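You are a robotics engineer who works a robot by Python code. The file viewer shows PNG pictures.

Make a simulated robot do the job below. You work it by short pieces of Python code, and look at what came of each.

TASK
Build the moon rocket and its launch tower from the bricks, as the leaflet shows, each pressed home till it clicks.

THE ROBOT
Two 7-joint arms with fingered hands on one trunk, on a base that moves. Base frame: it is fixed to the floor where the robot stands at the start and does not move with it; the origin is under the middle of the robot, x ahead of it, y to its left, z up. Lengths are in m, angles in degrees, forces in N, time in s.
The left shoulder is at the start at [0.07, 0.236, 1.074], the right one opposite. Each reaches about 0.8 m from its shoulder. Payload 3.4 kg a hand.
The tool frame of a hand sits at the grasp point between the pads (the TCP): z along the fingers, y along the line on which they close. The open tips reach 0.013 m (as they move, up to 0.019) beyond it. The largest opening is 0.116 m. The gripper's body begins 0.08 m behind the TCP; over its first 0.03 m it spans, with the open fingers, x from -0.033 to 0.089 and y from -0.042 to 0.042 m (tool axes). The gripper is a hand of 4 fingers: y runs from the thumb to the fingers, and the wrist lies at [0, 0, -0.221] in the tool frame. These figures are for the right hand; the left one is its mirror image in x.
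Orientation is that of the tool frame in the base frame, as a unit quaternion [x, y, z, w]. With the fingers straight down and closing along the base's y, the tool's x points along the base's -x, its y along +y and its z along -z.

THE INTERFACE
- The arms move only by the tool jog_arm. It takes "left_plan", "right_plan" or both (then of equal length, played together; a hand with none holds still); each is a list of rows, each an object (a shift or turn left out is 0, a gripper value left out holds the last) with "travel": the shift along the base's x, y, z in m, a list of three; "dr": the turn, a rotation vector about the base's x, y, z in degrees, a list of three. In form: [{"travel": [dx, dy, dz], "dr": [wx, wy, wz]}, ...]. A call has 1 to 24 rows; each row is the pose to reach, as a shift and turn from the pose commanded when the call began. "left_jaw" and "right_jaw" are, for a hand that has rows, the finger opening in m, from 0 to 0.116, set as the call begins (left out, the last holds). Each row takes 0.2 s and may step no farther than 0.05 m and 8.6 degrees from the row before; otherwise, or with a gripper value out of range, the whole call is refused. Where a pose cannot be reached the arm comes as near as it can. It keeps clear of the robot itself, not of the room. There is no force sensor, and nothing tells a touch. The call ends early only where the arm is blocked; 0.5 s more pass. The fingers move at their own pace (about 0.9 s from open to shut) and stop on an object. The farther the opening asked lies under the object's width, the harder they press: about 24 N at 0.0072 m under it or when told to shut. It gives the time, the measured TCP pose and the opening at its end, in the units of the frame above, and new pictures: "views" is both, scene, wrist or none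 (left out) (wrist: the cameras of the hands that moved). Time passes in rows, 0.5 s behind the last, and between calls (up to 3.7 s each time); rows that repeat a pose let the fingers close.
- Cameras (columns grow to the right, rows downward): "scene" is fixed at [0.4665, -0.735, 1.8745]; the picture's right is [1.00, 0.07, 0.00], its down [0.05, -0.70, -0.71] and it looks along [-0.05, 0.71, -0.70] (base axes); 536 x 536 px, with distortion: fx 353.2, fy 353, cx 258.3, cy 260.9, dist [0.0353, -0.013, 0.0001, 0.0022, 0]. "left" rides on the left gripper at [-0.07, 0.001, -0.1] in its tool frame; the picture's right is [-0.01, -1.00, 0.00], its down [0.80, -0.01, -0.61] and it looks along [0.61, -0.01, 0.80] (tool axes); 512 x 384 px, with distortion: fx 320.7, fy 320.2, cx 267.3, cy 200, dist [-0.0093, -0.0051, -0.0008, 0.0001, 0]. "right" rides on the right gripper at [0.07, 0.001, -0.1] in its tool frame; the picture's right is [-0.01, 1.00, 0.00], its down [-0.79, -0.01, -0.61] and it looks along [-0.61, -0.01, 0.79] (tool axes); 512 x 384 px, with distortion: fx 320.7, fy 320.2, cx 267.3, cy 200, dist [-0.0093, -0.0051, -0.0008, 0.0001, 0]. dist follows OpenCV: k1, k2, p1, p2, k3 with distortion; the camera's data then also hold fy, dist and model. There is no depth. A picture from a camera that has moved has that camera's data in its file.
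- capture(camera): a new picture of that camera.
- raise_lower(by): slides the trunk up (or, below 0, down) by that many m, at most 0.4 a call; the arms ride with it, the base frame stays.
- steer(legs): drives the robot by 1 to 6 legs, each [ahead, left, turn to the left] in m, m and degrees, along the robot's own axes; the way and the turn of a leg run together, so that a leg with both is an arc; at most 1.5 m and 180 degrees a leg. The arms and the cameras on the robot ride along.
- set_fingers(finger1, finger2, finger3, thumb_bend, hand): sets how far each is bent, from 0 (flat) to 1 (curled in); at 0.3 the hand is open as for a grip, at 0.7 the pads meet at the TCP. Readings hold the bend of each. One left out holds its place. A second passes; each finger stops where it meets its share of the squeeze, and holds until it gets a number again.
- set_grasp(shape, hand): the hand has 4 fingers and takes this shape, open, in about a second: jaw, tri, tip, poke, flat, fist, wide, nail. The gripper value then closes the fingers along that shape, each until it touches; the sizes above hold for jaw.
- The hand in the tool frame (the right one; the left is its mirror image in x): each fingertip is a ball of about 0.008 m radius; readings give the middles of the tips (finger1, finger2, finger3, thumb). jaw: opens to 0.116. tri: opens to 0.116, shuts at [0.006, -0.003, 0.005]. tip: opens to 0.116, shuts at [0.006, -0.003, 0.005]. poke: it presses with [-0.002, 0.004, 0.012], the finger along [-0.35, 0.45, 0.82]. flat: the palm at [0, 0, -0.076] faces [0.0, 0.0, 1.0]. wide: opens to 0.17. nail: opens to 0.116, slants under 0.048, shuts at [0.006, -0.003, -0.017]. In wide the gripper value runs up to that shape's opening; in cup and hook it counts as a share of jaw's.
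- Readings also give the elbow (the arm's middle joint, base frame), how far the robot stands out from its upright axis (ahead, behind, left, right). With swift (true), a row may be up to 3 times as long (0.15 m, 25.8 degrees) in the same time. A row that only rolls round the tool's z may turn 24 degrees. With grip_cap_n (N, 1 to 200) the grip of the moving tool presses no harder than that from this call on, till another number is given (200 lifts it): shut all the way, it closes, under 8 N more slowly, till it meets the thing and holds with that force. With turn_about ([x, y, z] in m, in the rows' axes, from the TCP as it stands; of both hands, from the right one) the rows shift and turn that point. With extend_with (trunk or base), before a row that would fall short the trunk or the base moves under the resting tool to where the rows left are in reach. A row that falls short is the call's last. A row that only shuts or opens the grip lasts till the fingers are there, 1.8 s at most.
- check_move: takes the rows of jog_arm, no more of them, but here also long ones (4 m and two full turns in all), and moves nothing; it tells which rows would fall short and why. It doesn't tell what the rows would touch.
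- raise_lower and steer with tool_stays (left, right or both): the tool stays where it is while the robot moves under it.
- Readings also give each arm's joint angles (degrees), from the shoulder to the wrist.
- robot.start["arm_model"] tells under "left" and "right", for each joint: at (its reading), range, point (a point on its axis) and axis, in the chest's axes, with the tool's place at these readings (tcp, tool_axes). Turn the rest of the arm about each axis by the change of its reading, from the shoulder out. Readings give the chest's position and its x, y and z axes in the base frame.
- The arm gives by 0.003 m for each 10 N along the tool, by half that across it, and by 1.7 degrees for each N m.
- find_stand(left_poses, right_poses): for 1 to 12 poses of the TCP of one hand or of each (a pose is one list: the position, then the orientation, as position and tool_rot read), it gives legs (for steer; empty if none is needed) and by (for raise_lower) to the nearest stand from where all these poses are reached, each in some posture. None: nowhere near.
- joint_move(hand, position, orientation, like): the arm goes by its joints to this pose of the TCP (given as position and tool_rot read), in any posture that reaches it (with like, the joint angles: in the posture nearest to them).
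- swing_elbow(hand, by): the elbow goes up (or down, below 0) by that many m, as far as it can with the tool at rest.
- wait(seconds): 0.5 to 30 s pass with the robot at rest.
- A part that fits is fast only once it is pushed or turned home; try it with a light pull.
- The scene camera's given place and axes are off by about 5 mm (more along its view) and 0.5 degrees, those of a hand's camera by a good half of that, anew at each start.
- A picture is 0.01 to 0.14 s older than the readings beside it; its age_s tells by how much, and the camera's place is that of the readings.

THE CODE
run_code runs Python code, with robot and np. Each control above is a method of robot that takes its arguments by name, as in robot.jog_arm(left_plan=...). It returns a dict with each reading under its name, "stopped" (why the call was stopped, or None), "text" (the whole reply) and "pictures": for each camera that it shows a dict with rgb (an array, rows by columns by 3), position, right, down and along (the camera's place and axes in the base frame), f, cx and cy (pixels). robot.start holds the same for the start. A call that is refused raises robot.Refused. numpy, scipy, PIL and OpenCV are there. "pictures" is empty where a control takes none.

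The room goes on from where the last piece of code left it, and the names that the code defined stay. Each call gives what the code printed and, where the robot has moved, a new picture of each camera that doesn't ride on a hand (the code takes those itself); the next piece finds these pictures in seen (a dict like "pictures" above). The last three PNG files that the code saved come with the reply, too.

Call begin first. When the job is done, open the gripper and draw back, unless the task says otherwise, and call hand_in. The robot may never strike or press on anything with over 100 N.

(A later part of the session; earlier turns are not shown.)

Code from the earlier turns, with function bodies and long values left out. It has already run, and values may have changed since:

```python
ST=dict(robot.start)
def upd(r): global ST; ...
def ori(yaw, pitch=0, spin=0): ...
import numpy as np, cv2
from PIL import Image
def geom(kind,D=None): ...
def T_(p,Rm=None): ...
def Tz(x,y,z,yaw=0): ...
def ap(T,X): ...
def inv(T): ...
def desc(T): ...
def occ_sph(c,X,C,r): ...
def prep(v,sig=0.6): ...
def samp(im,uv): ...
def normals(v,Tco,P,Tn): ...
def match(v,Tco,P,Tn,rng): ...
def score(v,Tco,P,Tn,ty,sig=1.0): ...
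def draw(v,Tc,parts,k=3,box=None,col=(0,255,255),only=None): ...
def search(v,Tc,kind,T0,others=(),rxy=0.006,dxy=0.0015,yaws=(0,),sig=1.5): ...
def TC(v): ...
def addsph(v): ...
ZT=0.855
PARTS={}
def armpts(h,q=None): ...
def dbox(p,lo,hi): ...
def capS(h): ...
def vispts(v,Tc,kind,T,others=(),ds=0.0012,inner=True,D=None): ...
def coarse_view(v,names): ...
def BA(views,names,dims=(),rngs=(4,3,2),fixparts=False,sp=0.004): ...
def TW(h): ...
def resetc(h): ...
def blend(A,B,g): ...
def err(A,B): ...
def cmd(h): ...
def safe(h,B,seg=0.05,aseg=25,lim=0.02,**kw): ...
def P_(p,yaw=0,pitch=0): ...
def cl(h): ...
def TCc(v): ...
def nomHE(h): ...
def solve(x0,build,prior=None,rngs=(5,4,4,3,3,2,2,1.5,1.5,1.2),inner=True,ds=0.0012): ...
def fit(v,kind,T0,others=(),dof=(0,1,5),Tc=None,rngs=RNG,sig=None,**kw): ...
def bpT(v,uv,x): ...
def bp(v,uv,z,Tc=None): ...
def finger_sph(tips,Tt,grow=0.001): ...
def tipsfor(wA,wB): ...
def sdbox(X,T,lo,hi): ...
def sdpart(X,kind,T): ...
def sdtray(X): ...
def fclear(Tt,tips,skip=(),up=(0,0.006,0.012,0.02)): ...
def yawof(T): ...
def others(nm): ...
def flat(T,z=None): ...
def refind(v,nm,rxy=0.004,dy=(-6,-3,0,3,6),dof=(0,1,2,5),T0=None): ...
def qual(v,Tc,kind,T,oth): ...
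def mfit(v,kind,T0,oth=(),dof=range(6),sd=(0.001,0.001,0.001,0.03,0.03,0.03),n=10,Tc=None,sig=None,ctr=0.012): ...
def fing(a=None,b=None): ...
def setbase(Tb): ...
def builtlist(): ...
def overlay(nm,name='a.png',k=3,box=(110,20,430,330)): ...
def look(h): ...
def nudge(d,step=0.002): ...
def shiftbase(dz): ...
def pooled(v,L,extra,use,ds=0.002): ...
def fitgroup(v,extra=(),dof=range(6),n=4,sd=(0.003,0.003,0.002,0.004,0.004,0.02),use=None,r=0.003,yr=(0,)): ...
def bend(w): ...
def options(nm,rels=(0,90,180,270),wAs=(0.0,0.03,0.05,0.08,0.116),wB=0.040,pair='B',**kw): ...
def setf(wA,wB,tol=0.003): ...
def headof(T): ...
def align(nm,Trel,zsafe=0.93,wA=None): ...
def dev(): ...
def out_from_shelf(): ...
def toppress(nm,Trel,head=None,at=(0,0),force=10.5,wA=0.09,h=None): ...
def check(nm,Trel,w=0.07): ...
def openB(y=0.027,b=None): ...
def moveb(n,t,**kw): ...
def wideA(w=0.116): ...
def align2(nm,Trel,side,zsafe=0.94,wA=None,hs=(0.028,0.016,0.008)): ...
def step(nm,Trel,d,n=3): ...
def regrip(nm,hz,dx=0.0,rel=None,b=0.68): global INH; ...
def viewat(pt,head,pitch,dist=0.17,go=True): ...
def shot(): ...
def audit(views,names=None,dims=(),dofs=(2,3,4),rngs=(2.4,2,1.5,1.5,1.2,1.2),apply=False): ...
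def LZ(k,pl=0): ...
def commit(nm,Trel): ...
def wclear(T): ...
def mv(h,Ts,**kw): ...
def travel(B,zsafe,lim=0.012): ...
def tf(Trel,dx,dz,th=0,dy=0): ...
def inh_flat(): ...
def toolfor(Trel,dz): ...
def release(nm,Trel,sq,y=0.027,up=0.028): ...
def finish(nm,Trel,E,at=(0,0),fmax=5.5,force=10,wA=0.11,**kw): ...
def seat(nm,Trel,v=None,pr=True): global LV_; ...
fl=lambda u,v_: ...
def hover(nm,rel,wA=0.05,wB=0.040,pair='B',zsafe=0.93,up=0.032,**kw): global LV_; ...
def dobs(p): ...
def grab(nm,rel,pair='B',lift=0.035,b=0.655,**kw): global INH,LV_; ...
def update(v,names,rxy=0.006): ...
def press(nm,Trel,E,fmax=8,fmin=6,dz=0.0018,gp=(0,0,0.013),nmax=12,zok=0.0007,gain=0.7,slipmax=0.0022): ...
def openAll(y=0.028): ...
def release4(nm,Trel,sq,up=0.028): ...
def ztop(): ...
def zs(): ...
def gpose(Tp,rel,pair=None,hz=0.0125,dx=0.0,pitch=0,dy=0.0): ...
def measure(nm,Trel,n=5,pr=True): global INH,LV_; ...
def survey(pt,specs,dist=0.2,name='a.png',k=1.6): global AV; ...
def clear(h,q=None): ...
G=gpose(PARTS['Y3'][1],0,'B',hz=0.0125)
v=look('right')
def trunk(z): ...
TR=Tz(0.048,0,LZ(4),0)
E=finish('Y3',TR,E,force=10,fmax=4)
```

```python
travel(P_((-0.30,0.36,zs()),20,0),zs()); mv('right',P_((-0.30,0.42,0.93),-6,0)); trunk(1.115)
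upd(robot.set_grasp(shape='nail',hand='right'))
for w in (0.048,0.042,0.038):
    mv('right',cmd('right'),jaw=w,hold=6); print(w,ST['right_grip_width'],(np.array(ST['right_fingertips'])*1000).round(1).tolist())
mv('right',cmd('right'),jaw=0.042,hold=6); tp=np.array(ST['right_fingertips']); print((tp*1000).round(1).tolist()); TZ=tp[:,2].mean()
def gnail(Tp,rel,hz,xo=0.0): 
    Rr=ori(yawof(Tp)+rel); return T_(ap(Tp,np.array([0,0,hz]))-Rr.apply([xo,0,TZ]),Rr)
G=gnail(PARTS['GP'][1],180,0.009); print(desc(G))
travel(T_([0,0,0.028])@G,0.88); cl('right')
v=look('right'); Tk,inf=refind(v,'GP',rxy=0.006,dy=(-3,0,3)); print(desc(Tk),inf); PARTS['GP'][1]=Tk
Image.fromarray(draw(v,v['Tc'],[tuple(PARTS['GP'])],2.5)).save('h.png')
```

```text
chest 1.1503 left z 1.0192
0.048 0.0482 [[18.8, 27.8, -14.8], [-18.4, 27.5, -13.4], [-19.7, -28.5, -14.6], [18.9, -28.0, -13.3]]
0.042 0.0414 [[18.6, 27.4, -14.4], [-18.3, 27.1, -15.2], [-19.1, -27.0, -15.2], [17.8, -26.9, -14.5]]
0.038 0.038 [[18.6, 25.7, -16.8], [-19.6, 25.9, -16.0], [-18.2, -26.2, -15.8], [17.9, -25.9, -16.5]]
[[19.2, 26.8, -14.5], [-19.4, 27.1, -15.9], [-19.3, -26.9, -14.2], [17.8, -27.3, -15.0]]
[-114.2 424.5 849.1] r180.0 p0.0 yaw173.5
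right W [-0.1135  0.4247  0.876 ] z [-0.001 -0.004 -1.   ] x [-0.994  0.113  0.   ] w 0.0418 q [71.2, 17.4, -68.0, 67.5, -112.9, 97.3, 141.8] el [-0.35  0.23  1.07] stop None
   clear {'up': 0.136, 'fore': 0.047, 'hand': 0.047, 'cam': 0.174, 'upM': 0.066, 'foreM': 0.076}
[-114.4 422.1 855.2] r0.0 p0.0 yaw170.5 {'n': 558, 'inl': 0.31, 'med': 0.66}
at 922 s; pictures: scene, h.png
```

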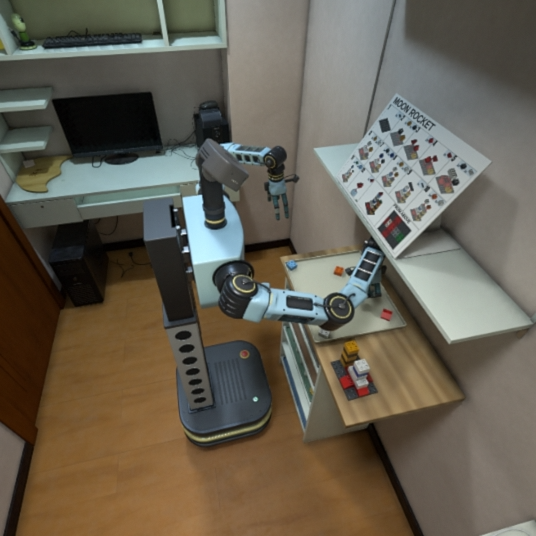

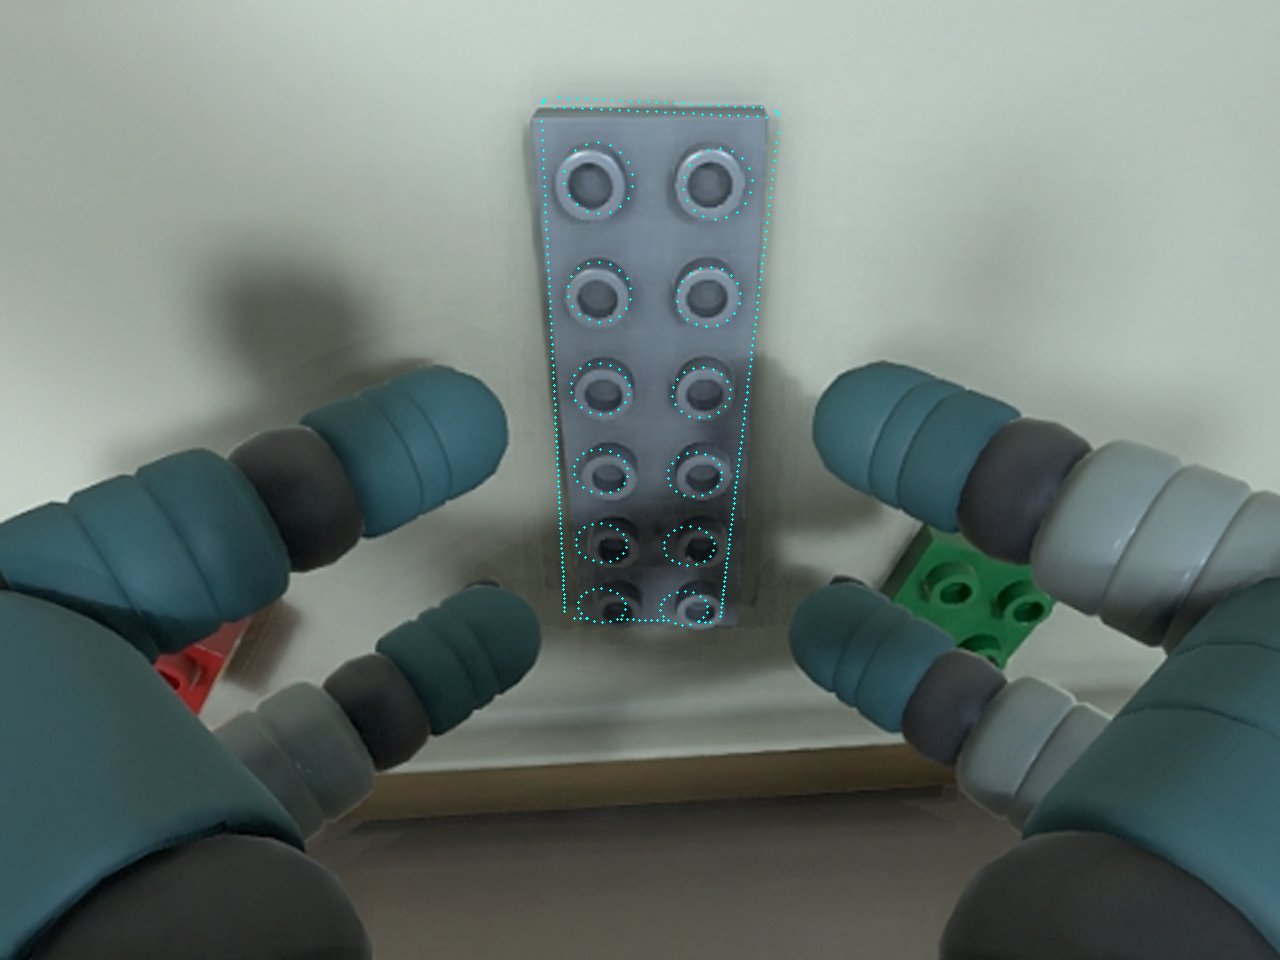

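```python
upd(robot.swing_elbow(hand='right',by=0.04)); print(dev().round(1)); mv('right',cmd('right')); cl('right')
def refind(v,nm,rxy=0.004,dy=(-6,-3,0,3,6),dof=(0,1,2,5),T0=None):
    k,Tp=PARTS[nm]; Tp=Tp if T0 is None else T0; best=None
    dy=np.arange(min(dy),max(dy)+0.1,1.5 if k in('p62','b42') else 3)
    sc,Tb=search(v,v['Tc'],k,Tp,others(nm),rxy=rxy,dxy=0.001 if rxy<0.005 else 0.0015,yaws=dy)
    Tb,inf=mfit(v,k,Tb,others(nm),dof=dof,n=8,sd=(0.001,0.001,0.0007,0,0,0.02),sig=[0.05 if d!=2 else 0.001 for d in dof]); inf.pop('sd'); return Tb,inf
v=look('right'); Tk,inf=refind(v,'GP',rxy=0.004,dy=(-4.5,4.5),T0=Tz(-0.1142,0.423,ZT,173.5)); print(desc(Tk),inf); PARTS['GP'][1]=Tk
Image.fromarray(draw(v,v['Tc'],[tuple(PARTS['GP'])],2)).save('h.png')
```

```text
[ 1.1  0.6 -0.7 -0.2 -0.2  0. ]
right W [-0.1131  0.425   0.8764] z [ 0.003 -0.003 -1.   ] x [-0.994  0.113 -0.004] w 0.0418 q [81.2, 19.7, -84.6, 67.6, -98.8, 88.9, 144.3] el [-0.34  0.22  1.11] stop None
   clear {'up': 0.107, 'fore': 0.042, 'hand': 0.045, 'cam': 0.173, 'upM': 0.099, 'foreM': 0.108}
[-114.4 423.0 855.2] r0.0 p0.0 yaw173.5 {'n': 559, 'inl': 0.89, 'med': 0.2, 'q': 2.48}
at 924 s; pictures: scene, h.png
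```

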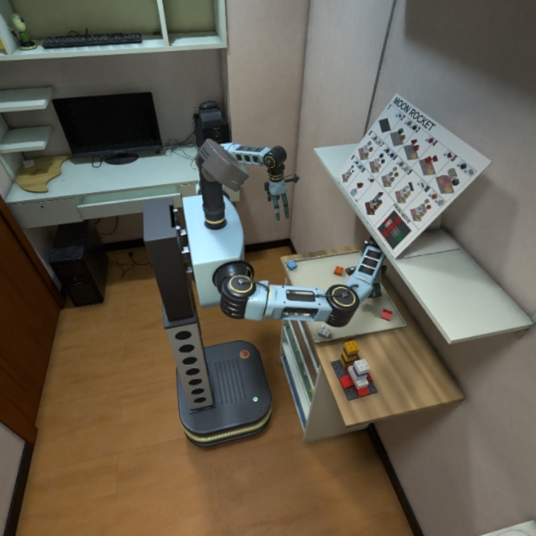

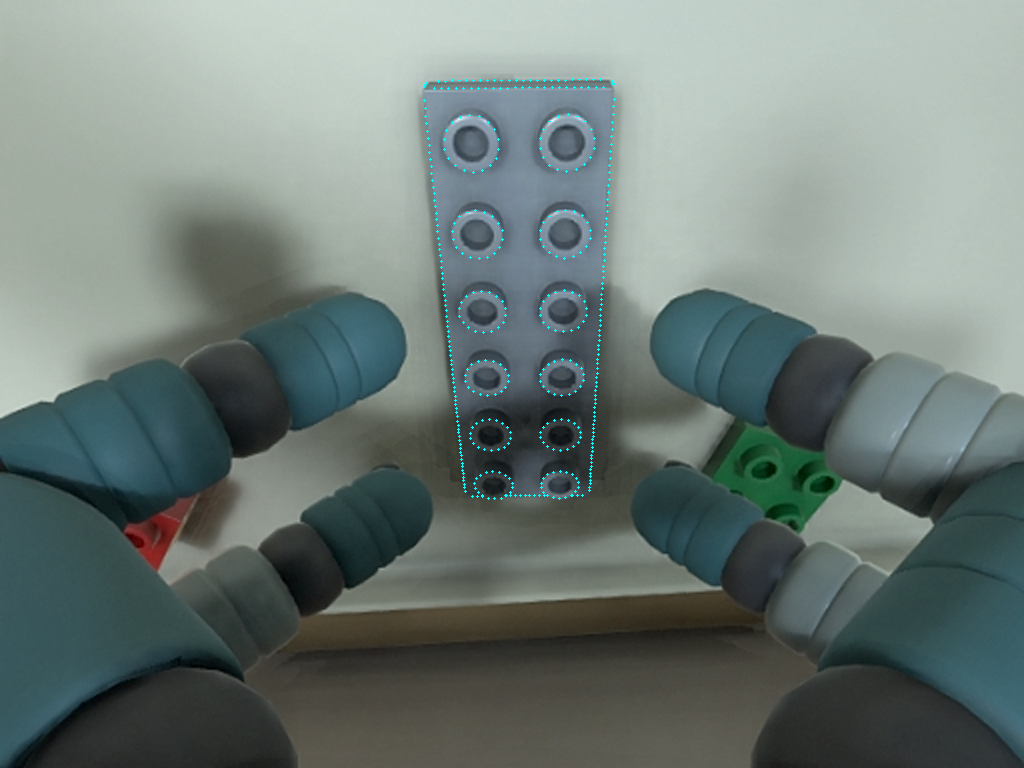

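```python
import inspect
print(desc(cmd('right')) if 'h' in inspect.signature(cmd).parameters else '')
```

```text
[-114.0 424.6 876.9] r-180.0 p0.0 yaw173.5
at 924 s; pictures: none, as the robot has not moved
```

```python
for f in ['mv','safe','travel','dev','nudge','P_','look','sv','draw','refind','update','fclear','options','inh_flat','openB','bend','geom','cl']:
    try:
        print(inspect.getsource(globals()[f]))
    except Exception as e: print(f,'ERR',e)
v=look('right'); Image.fromarray(draw(v,v['Tc'],[tuple(PARTS['GP'])],2)).save('a.png')
print(PARTS['GP'][0], geom(PARTS['GP'][0]).keys(), ST['right_fingertips'])
```

```text
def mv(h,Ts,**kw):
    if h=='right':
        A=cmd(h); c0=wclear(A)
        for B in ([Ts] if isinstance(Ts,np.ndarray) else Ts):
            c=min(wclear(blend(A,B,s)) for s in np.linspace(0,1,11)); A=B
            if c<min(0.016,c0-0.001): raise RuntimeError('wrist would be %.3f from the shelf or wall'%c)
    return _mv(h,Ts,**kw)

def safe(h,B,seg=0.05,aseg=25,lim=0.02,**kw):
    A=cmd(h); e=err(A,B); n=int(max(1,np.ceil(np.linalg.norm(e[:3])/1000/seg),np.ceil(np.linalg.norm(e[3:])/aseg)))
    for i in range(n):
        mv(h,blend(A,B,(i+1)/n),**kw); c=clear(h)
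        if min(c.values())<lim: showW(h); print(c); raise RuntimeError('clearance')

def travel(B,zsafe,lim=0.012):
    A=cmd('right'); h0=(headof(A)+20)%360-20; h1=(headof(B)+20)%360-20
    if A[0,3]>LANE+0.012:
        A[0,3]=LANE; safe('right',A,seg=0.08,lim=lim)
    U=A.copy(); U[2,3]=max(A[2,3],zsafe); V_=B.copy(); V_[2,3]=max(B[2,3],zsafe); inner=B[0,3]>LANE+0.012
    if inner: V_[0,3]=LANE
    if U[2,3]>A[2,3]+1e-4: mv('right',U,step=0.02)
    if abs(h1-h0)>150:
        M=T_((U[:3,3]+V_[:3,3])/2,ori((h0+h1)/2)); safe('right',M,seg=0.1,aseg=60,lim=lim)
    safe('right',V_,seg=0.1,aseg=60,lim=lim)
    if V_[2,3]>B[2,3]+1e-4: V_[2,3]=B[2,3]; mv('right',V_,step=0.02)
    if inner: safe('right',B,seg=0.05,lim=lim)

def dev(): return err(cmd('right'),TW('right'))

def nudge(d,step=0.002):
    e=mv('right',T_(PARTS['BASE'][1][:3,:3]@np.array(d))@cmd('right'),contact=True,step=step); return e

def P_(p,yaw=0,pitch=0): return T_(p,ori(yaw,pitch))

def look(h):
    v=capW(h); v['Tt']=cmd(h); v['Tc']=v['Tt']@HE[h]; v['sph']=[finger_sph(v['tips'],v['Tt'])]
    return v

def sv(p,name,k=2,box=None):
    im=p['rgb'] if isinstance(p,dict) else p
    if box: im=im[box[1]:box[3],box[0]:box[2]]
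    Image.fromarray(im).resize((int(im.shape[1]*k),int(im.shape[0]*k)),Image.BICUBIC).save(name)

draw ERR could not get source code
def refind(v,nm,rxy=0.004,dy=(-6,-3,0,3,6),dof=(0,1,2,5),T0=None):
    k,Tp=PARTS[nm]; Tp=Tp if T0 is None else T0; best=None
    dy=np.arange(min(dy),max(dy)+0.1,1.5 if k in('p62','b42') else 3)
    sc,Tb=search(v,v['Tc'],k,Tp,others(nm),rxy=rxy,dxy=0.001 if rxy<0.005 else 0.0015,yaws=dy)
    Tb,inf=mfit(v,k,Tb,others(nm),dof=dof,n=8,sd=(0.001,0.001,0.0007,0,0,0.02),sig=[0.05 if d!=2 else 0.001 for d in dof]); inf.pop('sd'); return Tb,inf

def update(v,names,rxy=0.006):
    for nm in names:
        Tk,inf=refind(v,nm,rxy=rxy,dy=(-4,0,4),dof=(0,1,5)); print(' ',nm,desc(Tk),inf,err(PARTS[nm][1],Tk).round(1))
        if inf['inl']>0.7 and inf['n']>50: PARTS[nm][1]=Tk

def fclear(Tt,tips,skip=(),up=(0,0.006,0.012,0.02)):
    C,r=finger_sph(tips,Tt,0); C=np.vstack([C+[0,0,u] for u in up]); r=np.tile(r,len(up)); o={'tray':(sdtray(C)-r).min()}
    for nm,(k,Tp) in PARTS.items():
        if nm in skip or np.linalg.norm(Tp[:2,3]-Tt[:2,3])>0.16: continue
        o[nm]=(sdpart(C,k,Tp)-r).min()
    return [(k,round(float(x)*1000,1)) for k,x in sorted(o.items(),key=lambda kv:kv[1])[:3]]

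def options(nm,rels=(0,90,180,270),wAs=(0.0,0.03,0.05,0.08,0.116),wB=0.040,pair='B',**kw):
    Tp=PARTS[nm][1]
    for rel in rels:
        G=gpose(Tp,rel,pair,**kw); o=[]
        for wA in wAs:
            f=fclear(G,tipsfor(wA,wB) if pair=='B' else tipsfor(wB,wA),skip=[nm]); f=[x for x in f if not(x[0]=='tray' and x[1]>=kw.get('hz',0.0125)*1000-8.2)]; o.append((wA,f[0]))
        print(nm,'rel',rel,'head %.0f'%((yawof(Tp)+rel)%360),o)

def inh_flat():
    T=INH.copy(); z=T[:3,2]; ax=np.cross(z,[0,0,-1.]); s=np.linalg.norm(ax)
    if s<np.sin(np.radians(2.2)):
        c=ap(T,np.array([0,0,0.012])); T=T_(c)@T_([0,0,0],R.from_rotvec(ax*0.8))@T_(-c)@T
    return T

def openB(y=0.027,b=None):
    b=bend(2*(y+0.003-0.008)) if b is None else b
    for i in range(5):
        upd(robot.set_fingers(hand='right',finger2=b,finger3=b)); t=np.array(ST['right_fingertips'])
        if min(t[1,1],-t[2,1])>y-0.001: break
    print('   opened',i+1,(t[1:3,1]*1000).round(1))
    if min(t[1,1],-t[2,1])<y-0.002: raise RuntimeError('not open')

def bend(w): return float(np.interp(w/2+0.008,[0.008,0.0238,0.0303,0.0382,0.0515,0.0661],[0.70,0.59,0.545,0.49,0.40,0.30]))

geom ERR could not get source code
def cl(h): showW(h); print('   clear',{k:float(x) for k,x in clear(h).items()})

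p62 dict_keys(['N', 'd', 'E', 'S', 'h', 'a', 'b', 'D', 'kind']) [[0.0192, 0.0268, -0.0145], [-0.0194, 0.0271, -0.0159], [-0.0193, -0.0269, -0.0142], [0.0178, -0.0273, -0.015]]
at 924 s; pictures: a.png
```

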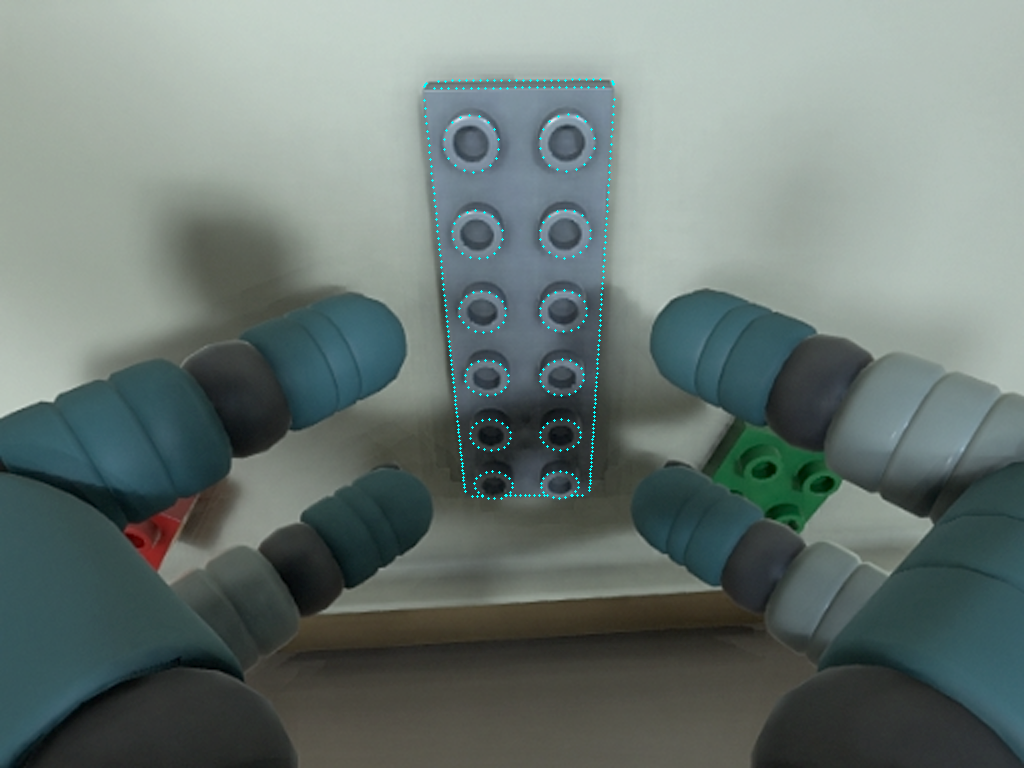

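```python
Tk,inf=refind(v,'GP',rxy=0.003,dy=(-2,0,2),dof=(0,1,5)); print(desc(Tk),inf); PARTS['GP'][1]=Tk
print('TZ',TZ, desc(gnail(Tk,180,0.009)))
for hz in (0.020,0.014,0.011,0.009):
    e=mv('right',gnail(Tk,180,hz),step=0.006,contact=True); print(hz,e.round(1))
v=look('right'); T2,inf=mfit(v,'p62',Tk,others('GP'),dof=(0,1,5),n=6); print(desc(T2),inf['inl'],err(Tk,T2).round(1))
Image.fromarray(draw(v,v['Tc'],[('p62',T2)],2)).save('a.png'); cl('right'); print(ST['right_fingertips'])
```

```text
[-114.4 423.0 855.2] r0.0 p0.0 yaw173.5 {'n': 559, 'inl': 0.88, 'med': 0.19, 'q': 2.44}
TZ -0.0149 [-114.4 423.0 849.3] r180.0 p0.0 yaw173.5
0.02 [ 0.4 -0.6 -0.7 -0.1 -0.1  0. ]
0.014 [ 0.8 -0.2 -0.1 -0.1 -0.1  0. ]
0.011 [ 1.  -1.3 -0.8 -0.1 -0.1  0. ]
0.009 [-0.2 -0.3 -0.2 -0.1 -0.1  0. ]
[-114.4 423.6 855.2] r0.0 p0.0 yaw173.5 0.63 [-0.   0.6  0.   0.   0.  -0. ]
right W [-0.1146  0.4227  0.8491] z [ 0.002 -0.002 -1.   ] x [-0.994  0.113 -0.002] w 0.0418 q [78.7, 19.6, -85.7, 66.7, -100.1, 86.2, 143.7] el [-0.35  0.22  1.1 ] stop None
   clear {'up': 0.115, 'fore': 0.063, 'hand': 0.069, 'cam': 0.174, 'upM': 0.088, 'foreM': 0.096}
[[0.0192, 0.0268, -0.0145], [-0.0194, 0.0271, -0.0159], [-0.0193, -0.0269, -0.0142], [0.0178, -0.0273, -0.015]]
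at 927 s; pictures: scene, a.png
```

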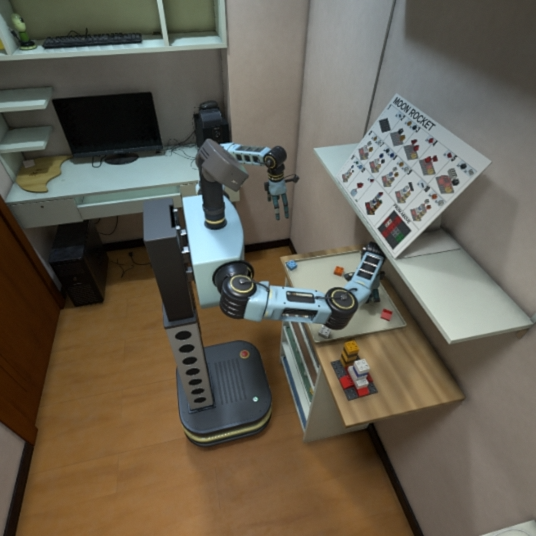

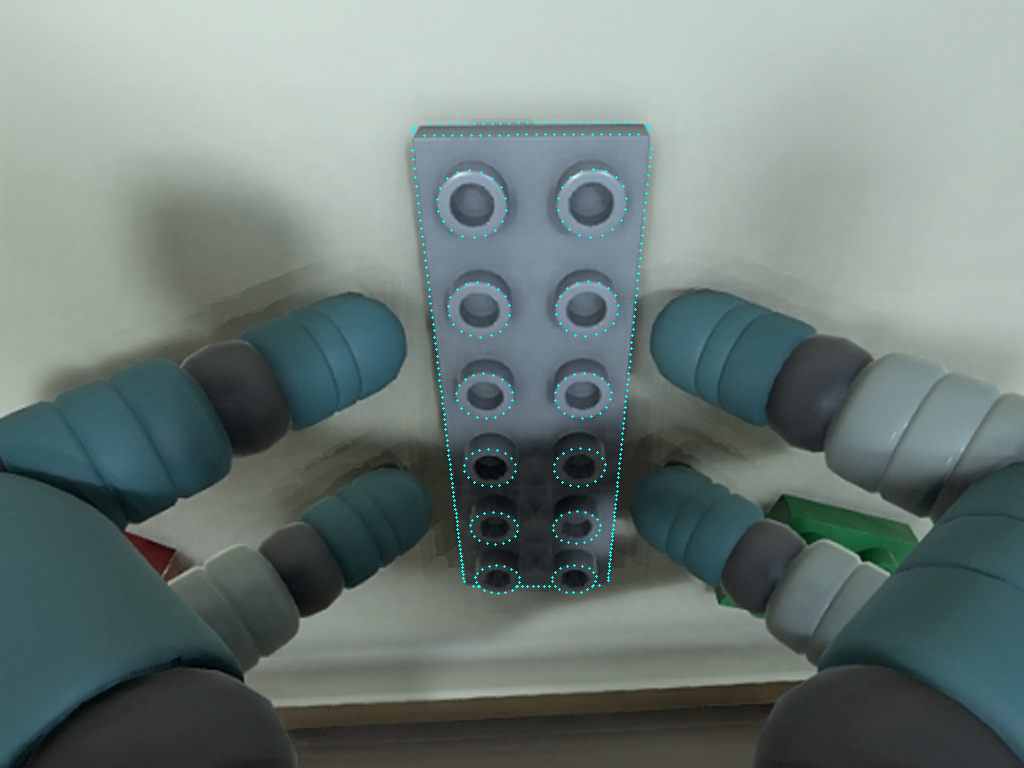

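```python
Tk,inf=mfit(v,'p62',Tk,others('GP'),dof=(0,1,2,5),n=8); print(desc(Tk),inf)
Tk=flat(Tk,0.8552); PARTS['GP'][1]=Tk
G=gnail(Tk,180,0.009)
e=mv('right',G,contact=True,jaw=0.038,hold=3); print(e.round(1),ST['right_fingertips'])
for i in range(6):
    e=mv('right',T_([0,0,-0.0012])@cmd('right'),contact=True); print(desc(cmd('right')),e.round(1),np.array(ST['right_fingertips'])[:,2]*1000)
    if e[2]>1.2: break
v=look('right'); T2,inf=mfit(v,'p62',Tk,others('GP'),dof=(0,1,2,5),n=6); print(desc(T2),inf['inl'],err(Tk,T2).round(1))
Image.fromarray(draw(v,v['Tc'],[('p62',T2)],2)).save('a.png')
```

```text
[-114.0 423.6 854.6] r0.0 p0.0 yaw173.5 {'n': 556, 'inl': 0.81, 'med': 0.25, 'sd': [0.1, 0.0, 0.1, 1.2], 'q': 2.36}
[-0.6 -0.9 -0.2 -0.1 -0.1  0. ] [[0.0187, 0.0254, -0.0158], [-0.0195, 0.0253, -0.016], [-0.0184, -0.025, -0.016], [0.0187, -0.0256, -0.0161]]
[-114.0 423.6 848.1] r180.0 p0.0 yaw173.5 [ 1.3  0.5 -0.4 -0.1 -0.1  0. ] [-15.8 -16.  -16.2 -16.1]
[-114.0 423.6 846.9] r180.0 p0.0 yaw173.5 [ 1.2  0.5  0.6 -0.1 -0.1  0. ] [-15.8 -16.  -16.2 -16.1]
[-114.0 423.6 845.7] r180.0 p0.0 yaw173.5 [-0.3 -1.3  1.3 -0.2 -0.2  0. ] [-15.8 -16.  -16.2 -16.1]
[-113.5 423.9 853.6] r0.0 p0.0 yaw173.5 0.83 [ 0.5  0.3 -1.6  0.   0.   0. ]
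at 929 s; pictures: scene, a.png
```

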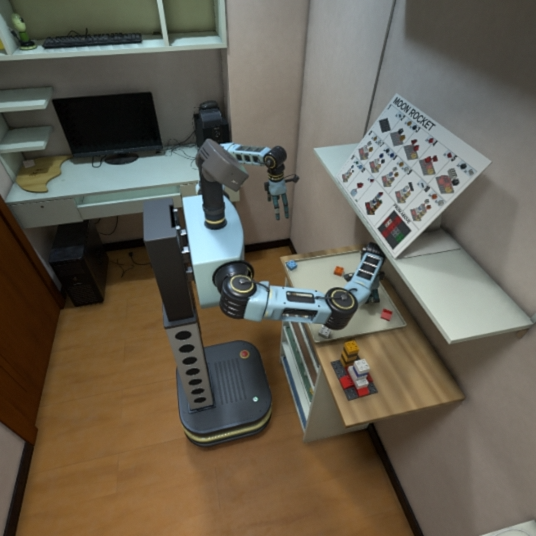

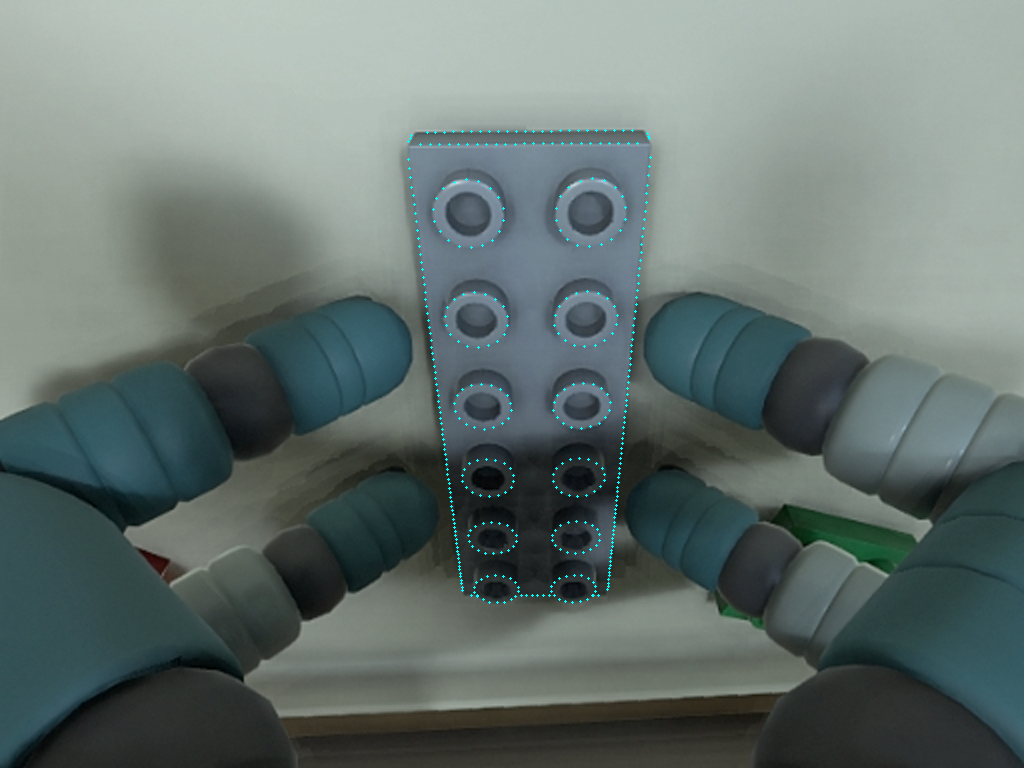

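```python
e=mv('right',T_([0,0,-0.0008])@cmd('right'),contact=True); print(e.round(1))
e=mv('right',cmd('right'),contact=True,jaw=0.0,hold=6,grip_cap_n=6); print(e.round(1),ST['right_fingertips'],ST.get('right_opening'))
v=look('right'); T2,inf=mfit(v,'p62',T_([0,0,-0.001])@Tk,others('GP'),n=8); print(desc(T2),inf['inl'],err(Tk,T2).round(1))
INH=inv(cmd('right'))@T2; print('inh',desc(INH))
Image.fromarray(draw(v,v['Tc'],[('p62',T2)],2)).save('a.png')
e=mv('right',T_([0,0,0.010])@cmd('right'),contact=True,step=0.005); print(e.round(1),ST['right_fingertips'])
v=look('right'); c=[mfit(v,'p62',cmd('right')@T_([0,0,z])@INH,n=6) for z in (-0.001,0,0.0015,0.008)]
for T3,inf in c: print(desc(inv(cmd('right'))@T3),inf['inl'],inf['q'])
T3,inf=max(c,key=lambda o:o[1]['q'])
Image.fromarray(draw(v,v['Tc'],[('p62',T3)],2)).save('b.png')
```

```text
[-0.3 -1.3  1.9 -0.2 -0.2  0. ]
[-0.1 -0.3  1.3 -0.2 -0.2  0. ] [[0.0188, 0.02, -0.0187], [-0.0187, 0.02, -0.019], [-0.0191, -0.0205, -0.0187], [0.0192, -0.0202, -0.0177]] None
[-113.4 423.6 853.6] r-0.3 p0.2 yaw173.5 0.85 [ 0.6 -0.1 -1.6  0.3 -0.3  0. ]
inh [-0.6 0.0 -8.7] r179.7 p-0.2 yaw-0.0
[-0.9 -0.3 -0.1 -0.2 -0.2  0. ] [[0.0188, 0.0145, -0.0181], [-0.0185, 0.0145, -0.0186], [-0.019, -0.0156, -0.018], [0.0193, -0.0159, -0.0173]]
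[-0.8 0.4 -8.6] r178.9 p-2.6 yaw-0.5 0.3 0.62
[-1.3 0.2 -7.4] r178.3 p-3.8 yaw-0.8 0.29 0.63
[1.0 -0.5 -5.0] r-179.1 p2.2 yaw0.5 0.32 0.94
[-1.0 -0.0 0.0] r180.0 p-0.3 yaw-0.3 0.82 2.25
at 932 s; pictures: scene, a.png, b.png
```

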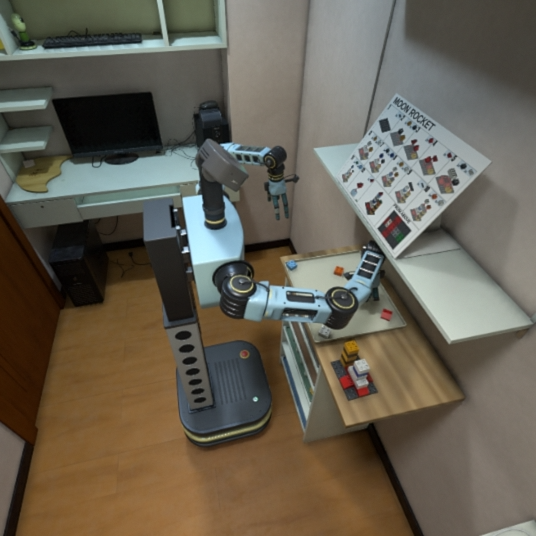

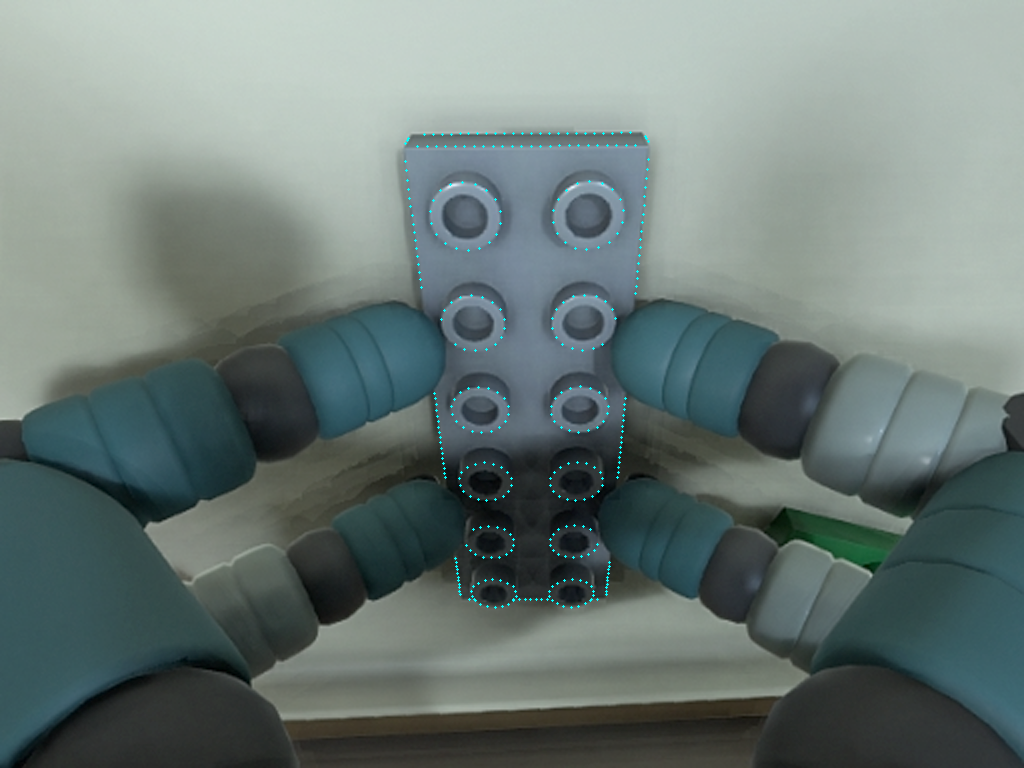

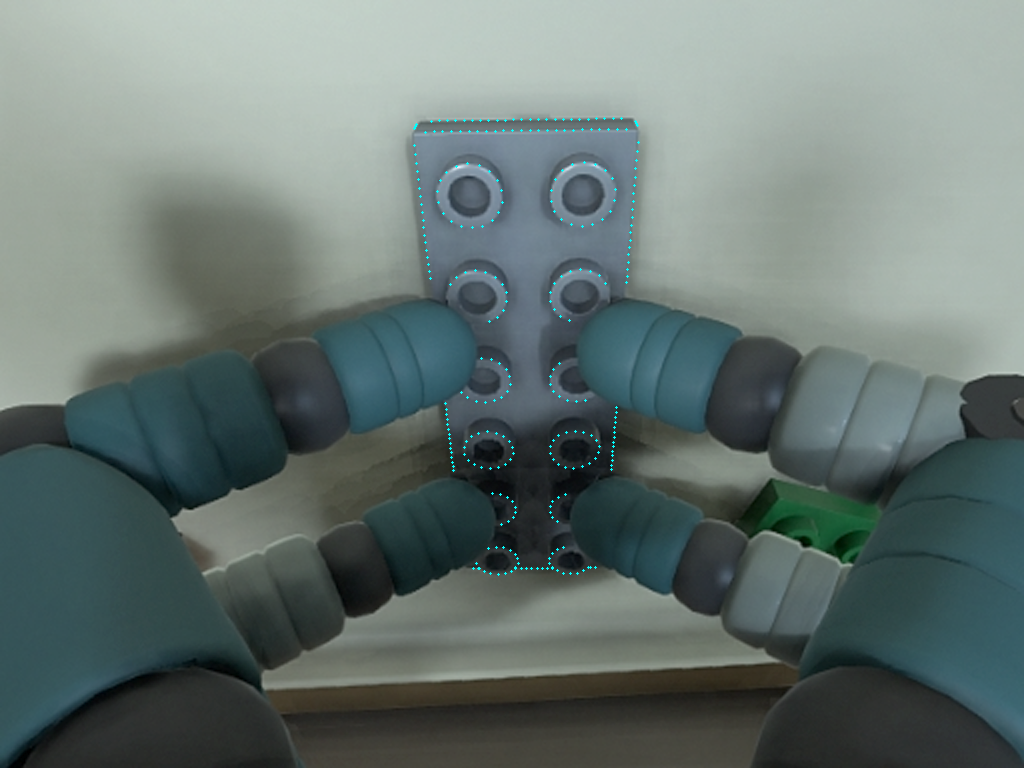

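```python
e=mv('right',T_([0,0,0.004])@cmd('right'),contact=True,jaw=0.042,hold=6); print(ST['right_fingertips'])
v=look('right'); Tk,inf=refind(v,'GP',rxy=0.003,dy=(-2,0,2),dof=(0,1,2,5)); print(desc(Tk),inf); Tk=flat(Tk,0.8552); PARTS['GP'][1]=Tk
G=gnail(Tk,180,0.009)
e=mv('right',T_([0,0,0.002])@G,contact=True,jaw=0.037,hold=4,step=0.004); print(e.round(1),ST['right_fingertips'])
G[2,3]=0.8435
e=mv('right',G,contact=True,step=0.003); print(e.round(1),ST['right_fingertips'])
if e[2]<3.2: e=mv('right',T_([0,0,-(3.6-e[2])/1000])@cmd('right'),contact=True); print(e.round(1))
e=mv('right',cmd('right'),contact=True,jaw=0.0,hold=6,grip_cap_n=5); print(desc(cmd('right')),e.round(1),ST['right_fingertips'])
v=look('right'); T2,inf=mfit(v,'p62',T_([0,0,-e[2]/1000])@Tk,others('GP'),n=8); print(desc(T2),inf['inl'],err(Tk,T2).round(1))
INH=inv(cmd('right'))@T2; print('inh',desc(INH))
Image.fromarray(draw(v,v['Tc'],[('p62',T2)],2)).save('a.png')
```

```text
[[0.0187, 0.0267, -0.0149], [-0.0193, 0.0279, -0.0154], [-0.0186, -0.0264, -0.0167], [0.0188, -0.0272, -0.0151]]
[-113.6 423.5 854.8] r0.0 p0.0 yaw173.1 {'n': 556, 'inl': 0.85, 'med': 0.21, 'q': 2.41}
[ 0.4 -0.2  0.  -0.1 -0.1  0.4] [[0.0194, 0.0252, -0.017], [-0.0185, 0.0247, -0.0174], [-0.0189, -0.0252, -0.017], [0.0193, -0.0253, -0.0155]]
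[ 0.1  0.5  2.8 -0.1 -0.1  0.4] [[0.0194, 0.0252, -0.017], [-0.0185, 0.0247, -0.0174], [-0.0189, -0.0252, -0.017], [0.0192, -0.0244, -0.0169]]
[ 0.1  0.5  3.6 -0.1 -0.1  0.4]
[-113.6 423.5 842.7] r180.0 p0.0 yaw173.1 [ 0.2 -0.   2.2 -0.2 -0.2  0.4] [[0.0196, 0.021, -0.0176], [-0.0186, 0.0212, -0.0172], [-0.019, -0.0206, -0.018], [0.0187, -0.02, -0.0184]]
[-113.1 423.7 852.1] r-0.2 p0.2 yaw172.7 0.84 [ 0.5  0.1 -3.1  0.2 -0.2 -0.4]
inh [-0.5 0.2 -9.4] r179.8 p-0.2 yaw0.4
at 938 s; pictures: scene, a.png
```

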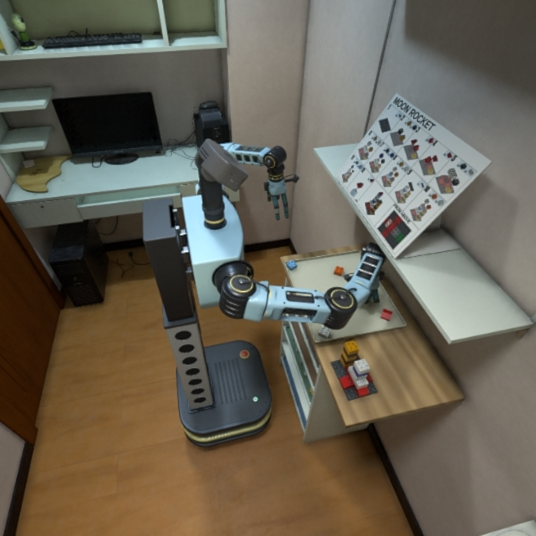

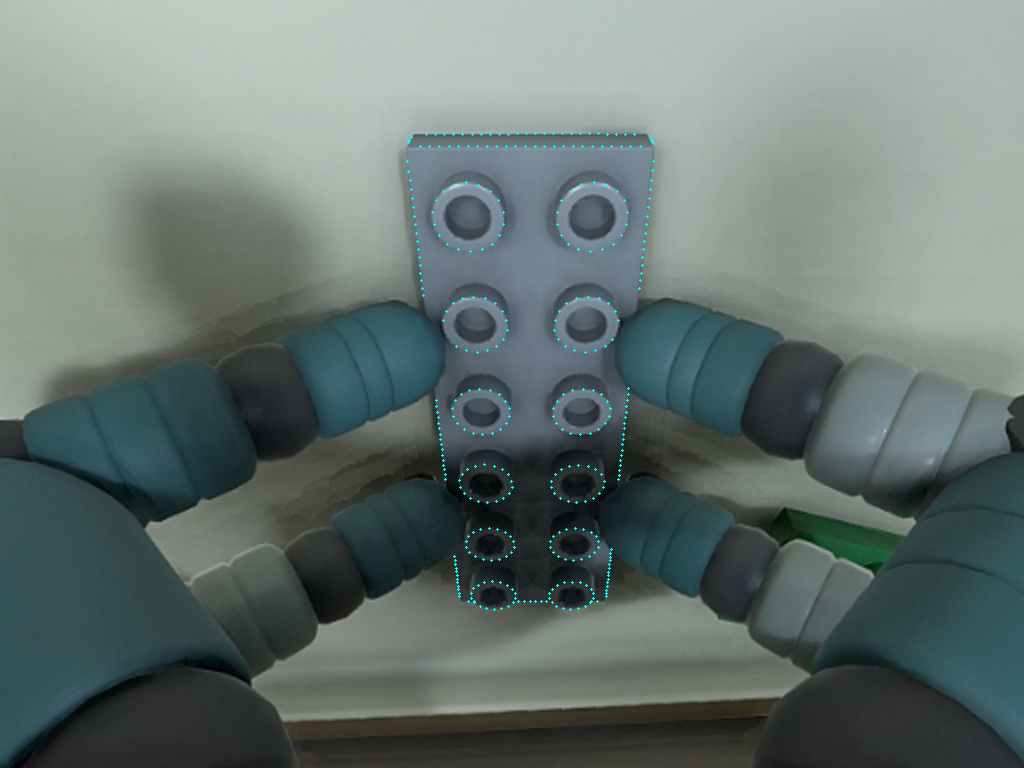

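```python
for dz in (0.003,0.003,0.006):
    e=mv('right',T_([0,0,dz])@cmd('right'),contact=True,step=0.003); print(e.round(1),(np.array(ST['right_fingertips'])[:,1:]*1000).round(1).tolist())
v=look('right'); c=[mfit(v,'p62',cmd('right')@T_([0,0,z])@INH,n=6) for z in (0,0.0015,0.004,0.009)]
for T3,inf in c: print(desc(inv(cmd('right'))@T3),inf['inl'],inf['q'])
T3,inf=max(c,key=lambda o:o[1]['q'])
Image.fromarray(draw(v,v['Tc'],[('p62',T3)],2)).save('b.png')
```

```text
[-0.1  0.3  0.9 -0.2 -0.2  0.4] [[21.0, -17.6], [20.5, -18.1], [-20.5, -17.8], [-20.0, -18.4]]
[ 1.9 -1.1  0.6 -0.1 -0.1  0.4] [[19.1, -19.0], [18.1, -18.5], [-18.3, -19.5], [-17.6, -19.6]]
[ 0.4 -0.2 -0.8 -0.1 -0.1  0.4] [[17.5, -17.8], [18.1, -18.0], [-18.1, -17.6], [-17.6, -18.8]]
[-0.2 -0.2 -5.2] r179.5 p-0.6 yaw-0.2 0.88 2.5
[-1.8 -0.2 -4.4] r179.7 p0.1 yaw-0.2 0.47 1.45
[-0.2 -0.2 -5.2] r179.5 p-0.7 yaw-0.2 0.87 2.51
[1.4 -0.6 -3.3] r-178.4 p1.1 yaw0.2 0.43 1.15
at 940 s; pictures: scene, b.png
```

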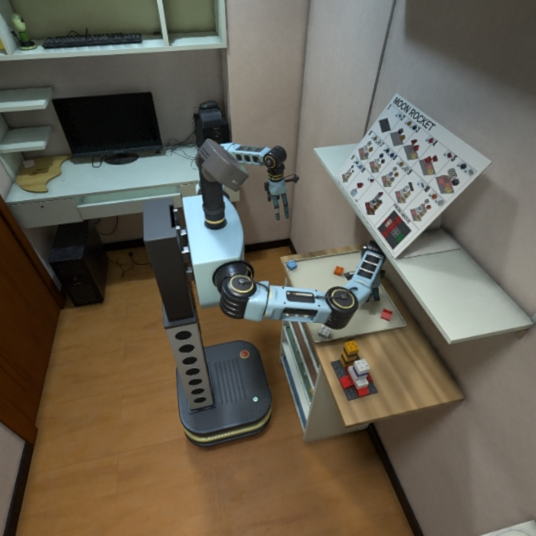

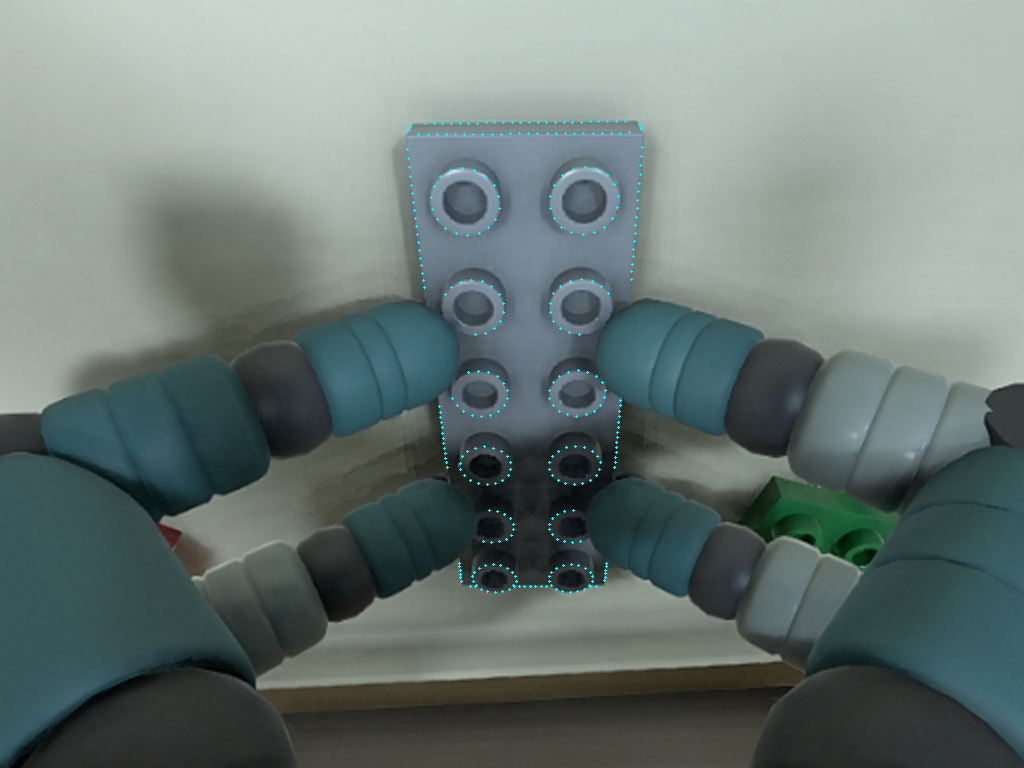

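```python
INH=inv(cmd('right'))@T3
def inh_now(nm,zz=(0,0.002,0.004)):
    global INH,LV_
    k=PARTS[nm][0]; v=look('right'); c=[mfit(v,k,cmd('right')@T_([0,0,z])@INH,n=6) for z in zz]; T3,inf=max(c,key=lambda o:o[1]['q']); INH=inv(cmd('right'))@T3; PARTS[nm][1]=T3; LV_=v
    print('inh',desc(INH),inf['inl'],'z',round(T3[2,3]*1000,1),(np.array(ST['right_fingertips'])[:,1:]*1000).round(1).tolist())
    Image.fromarray(draw(v,v['Tc'],[(k,T3)],2)).save('b.png')
e=mv('right',T_([0,0,0.006])@cmd('right'),contact=True,step=0.003); inh_now('GP')
upd(robot.wait(seconds=4)); inh_now('GP')
A=cmd('right'); mv('right',[T_([-0.02,0,0])@A,A,T_([0,-0.015,0.003])@A,A],contact=True,step=0.02); inh_now('GP')
```

```text
inh [-0.2 -0.2 -5.1] r179.5 p-0.6 yaw-0.2 0.88 z 865.8 [[17.5, -17.8], [18.1, -18.0], [-18.1, -17.6], [-17.6, -18.8]]
inh [-0.2 -0.2 -5.2] r179.5 p-0.6 yaw-0.2 0.88 z 865.9 [[17.5, -17.8], [18.1, -18.0], [-18.1, -17.6], [-17.6, -18.8]]
inh [-0.2 -0.2 -5.1] r179.5 p-0.6 yaw-0.2 0.88 z 865.8 [[17.5, -17.8], [18.1, -18.0], [-18.1, -17.6], [-17.6, -18.8]]
at 946 s; pictures: scene, b.png
```

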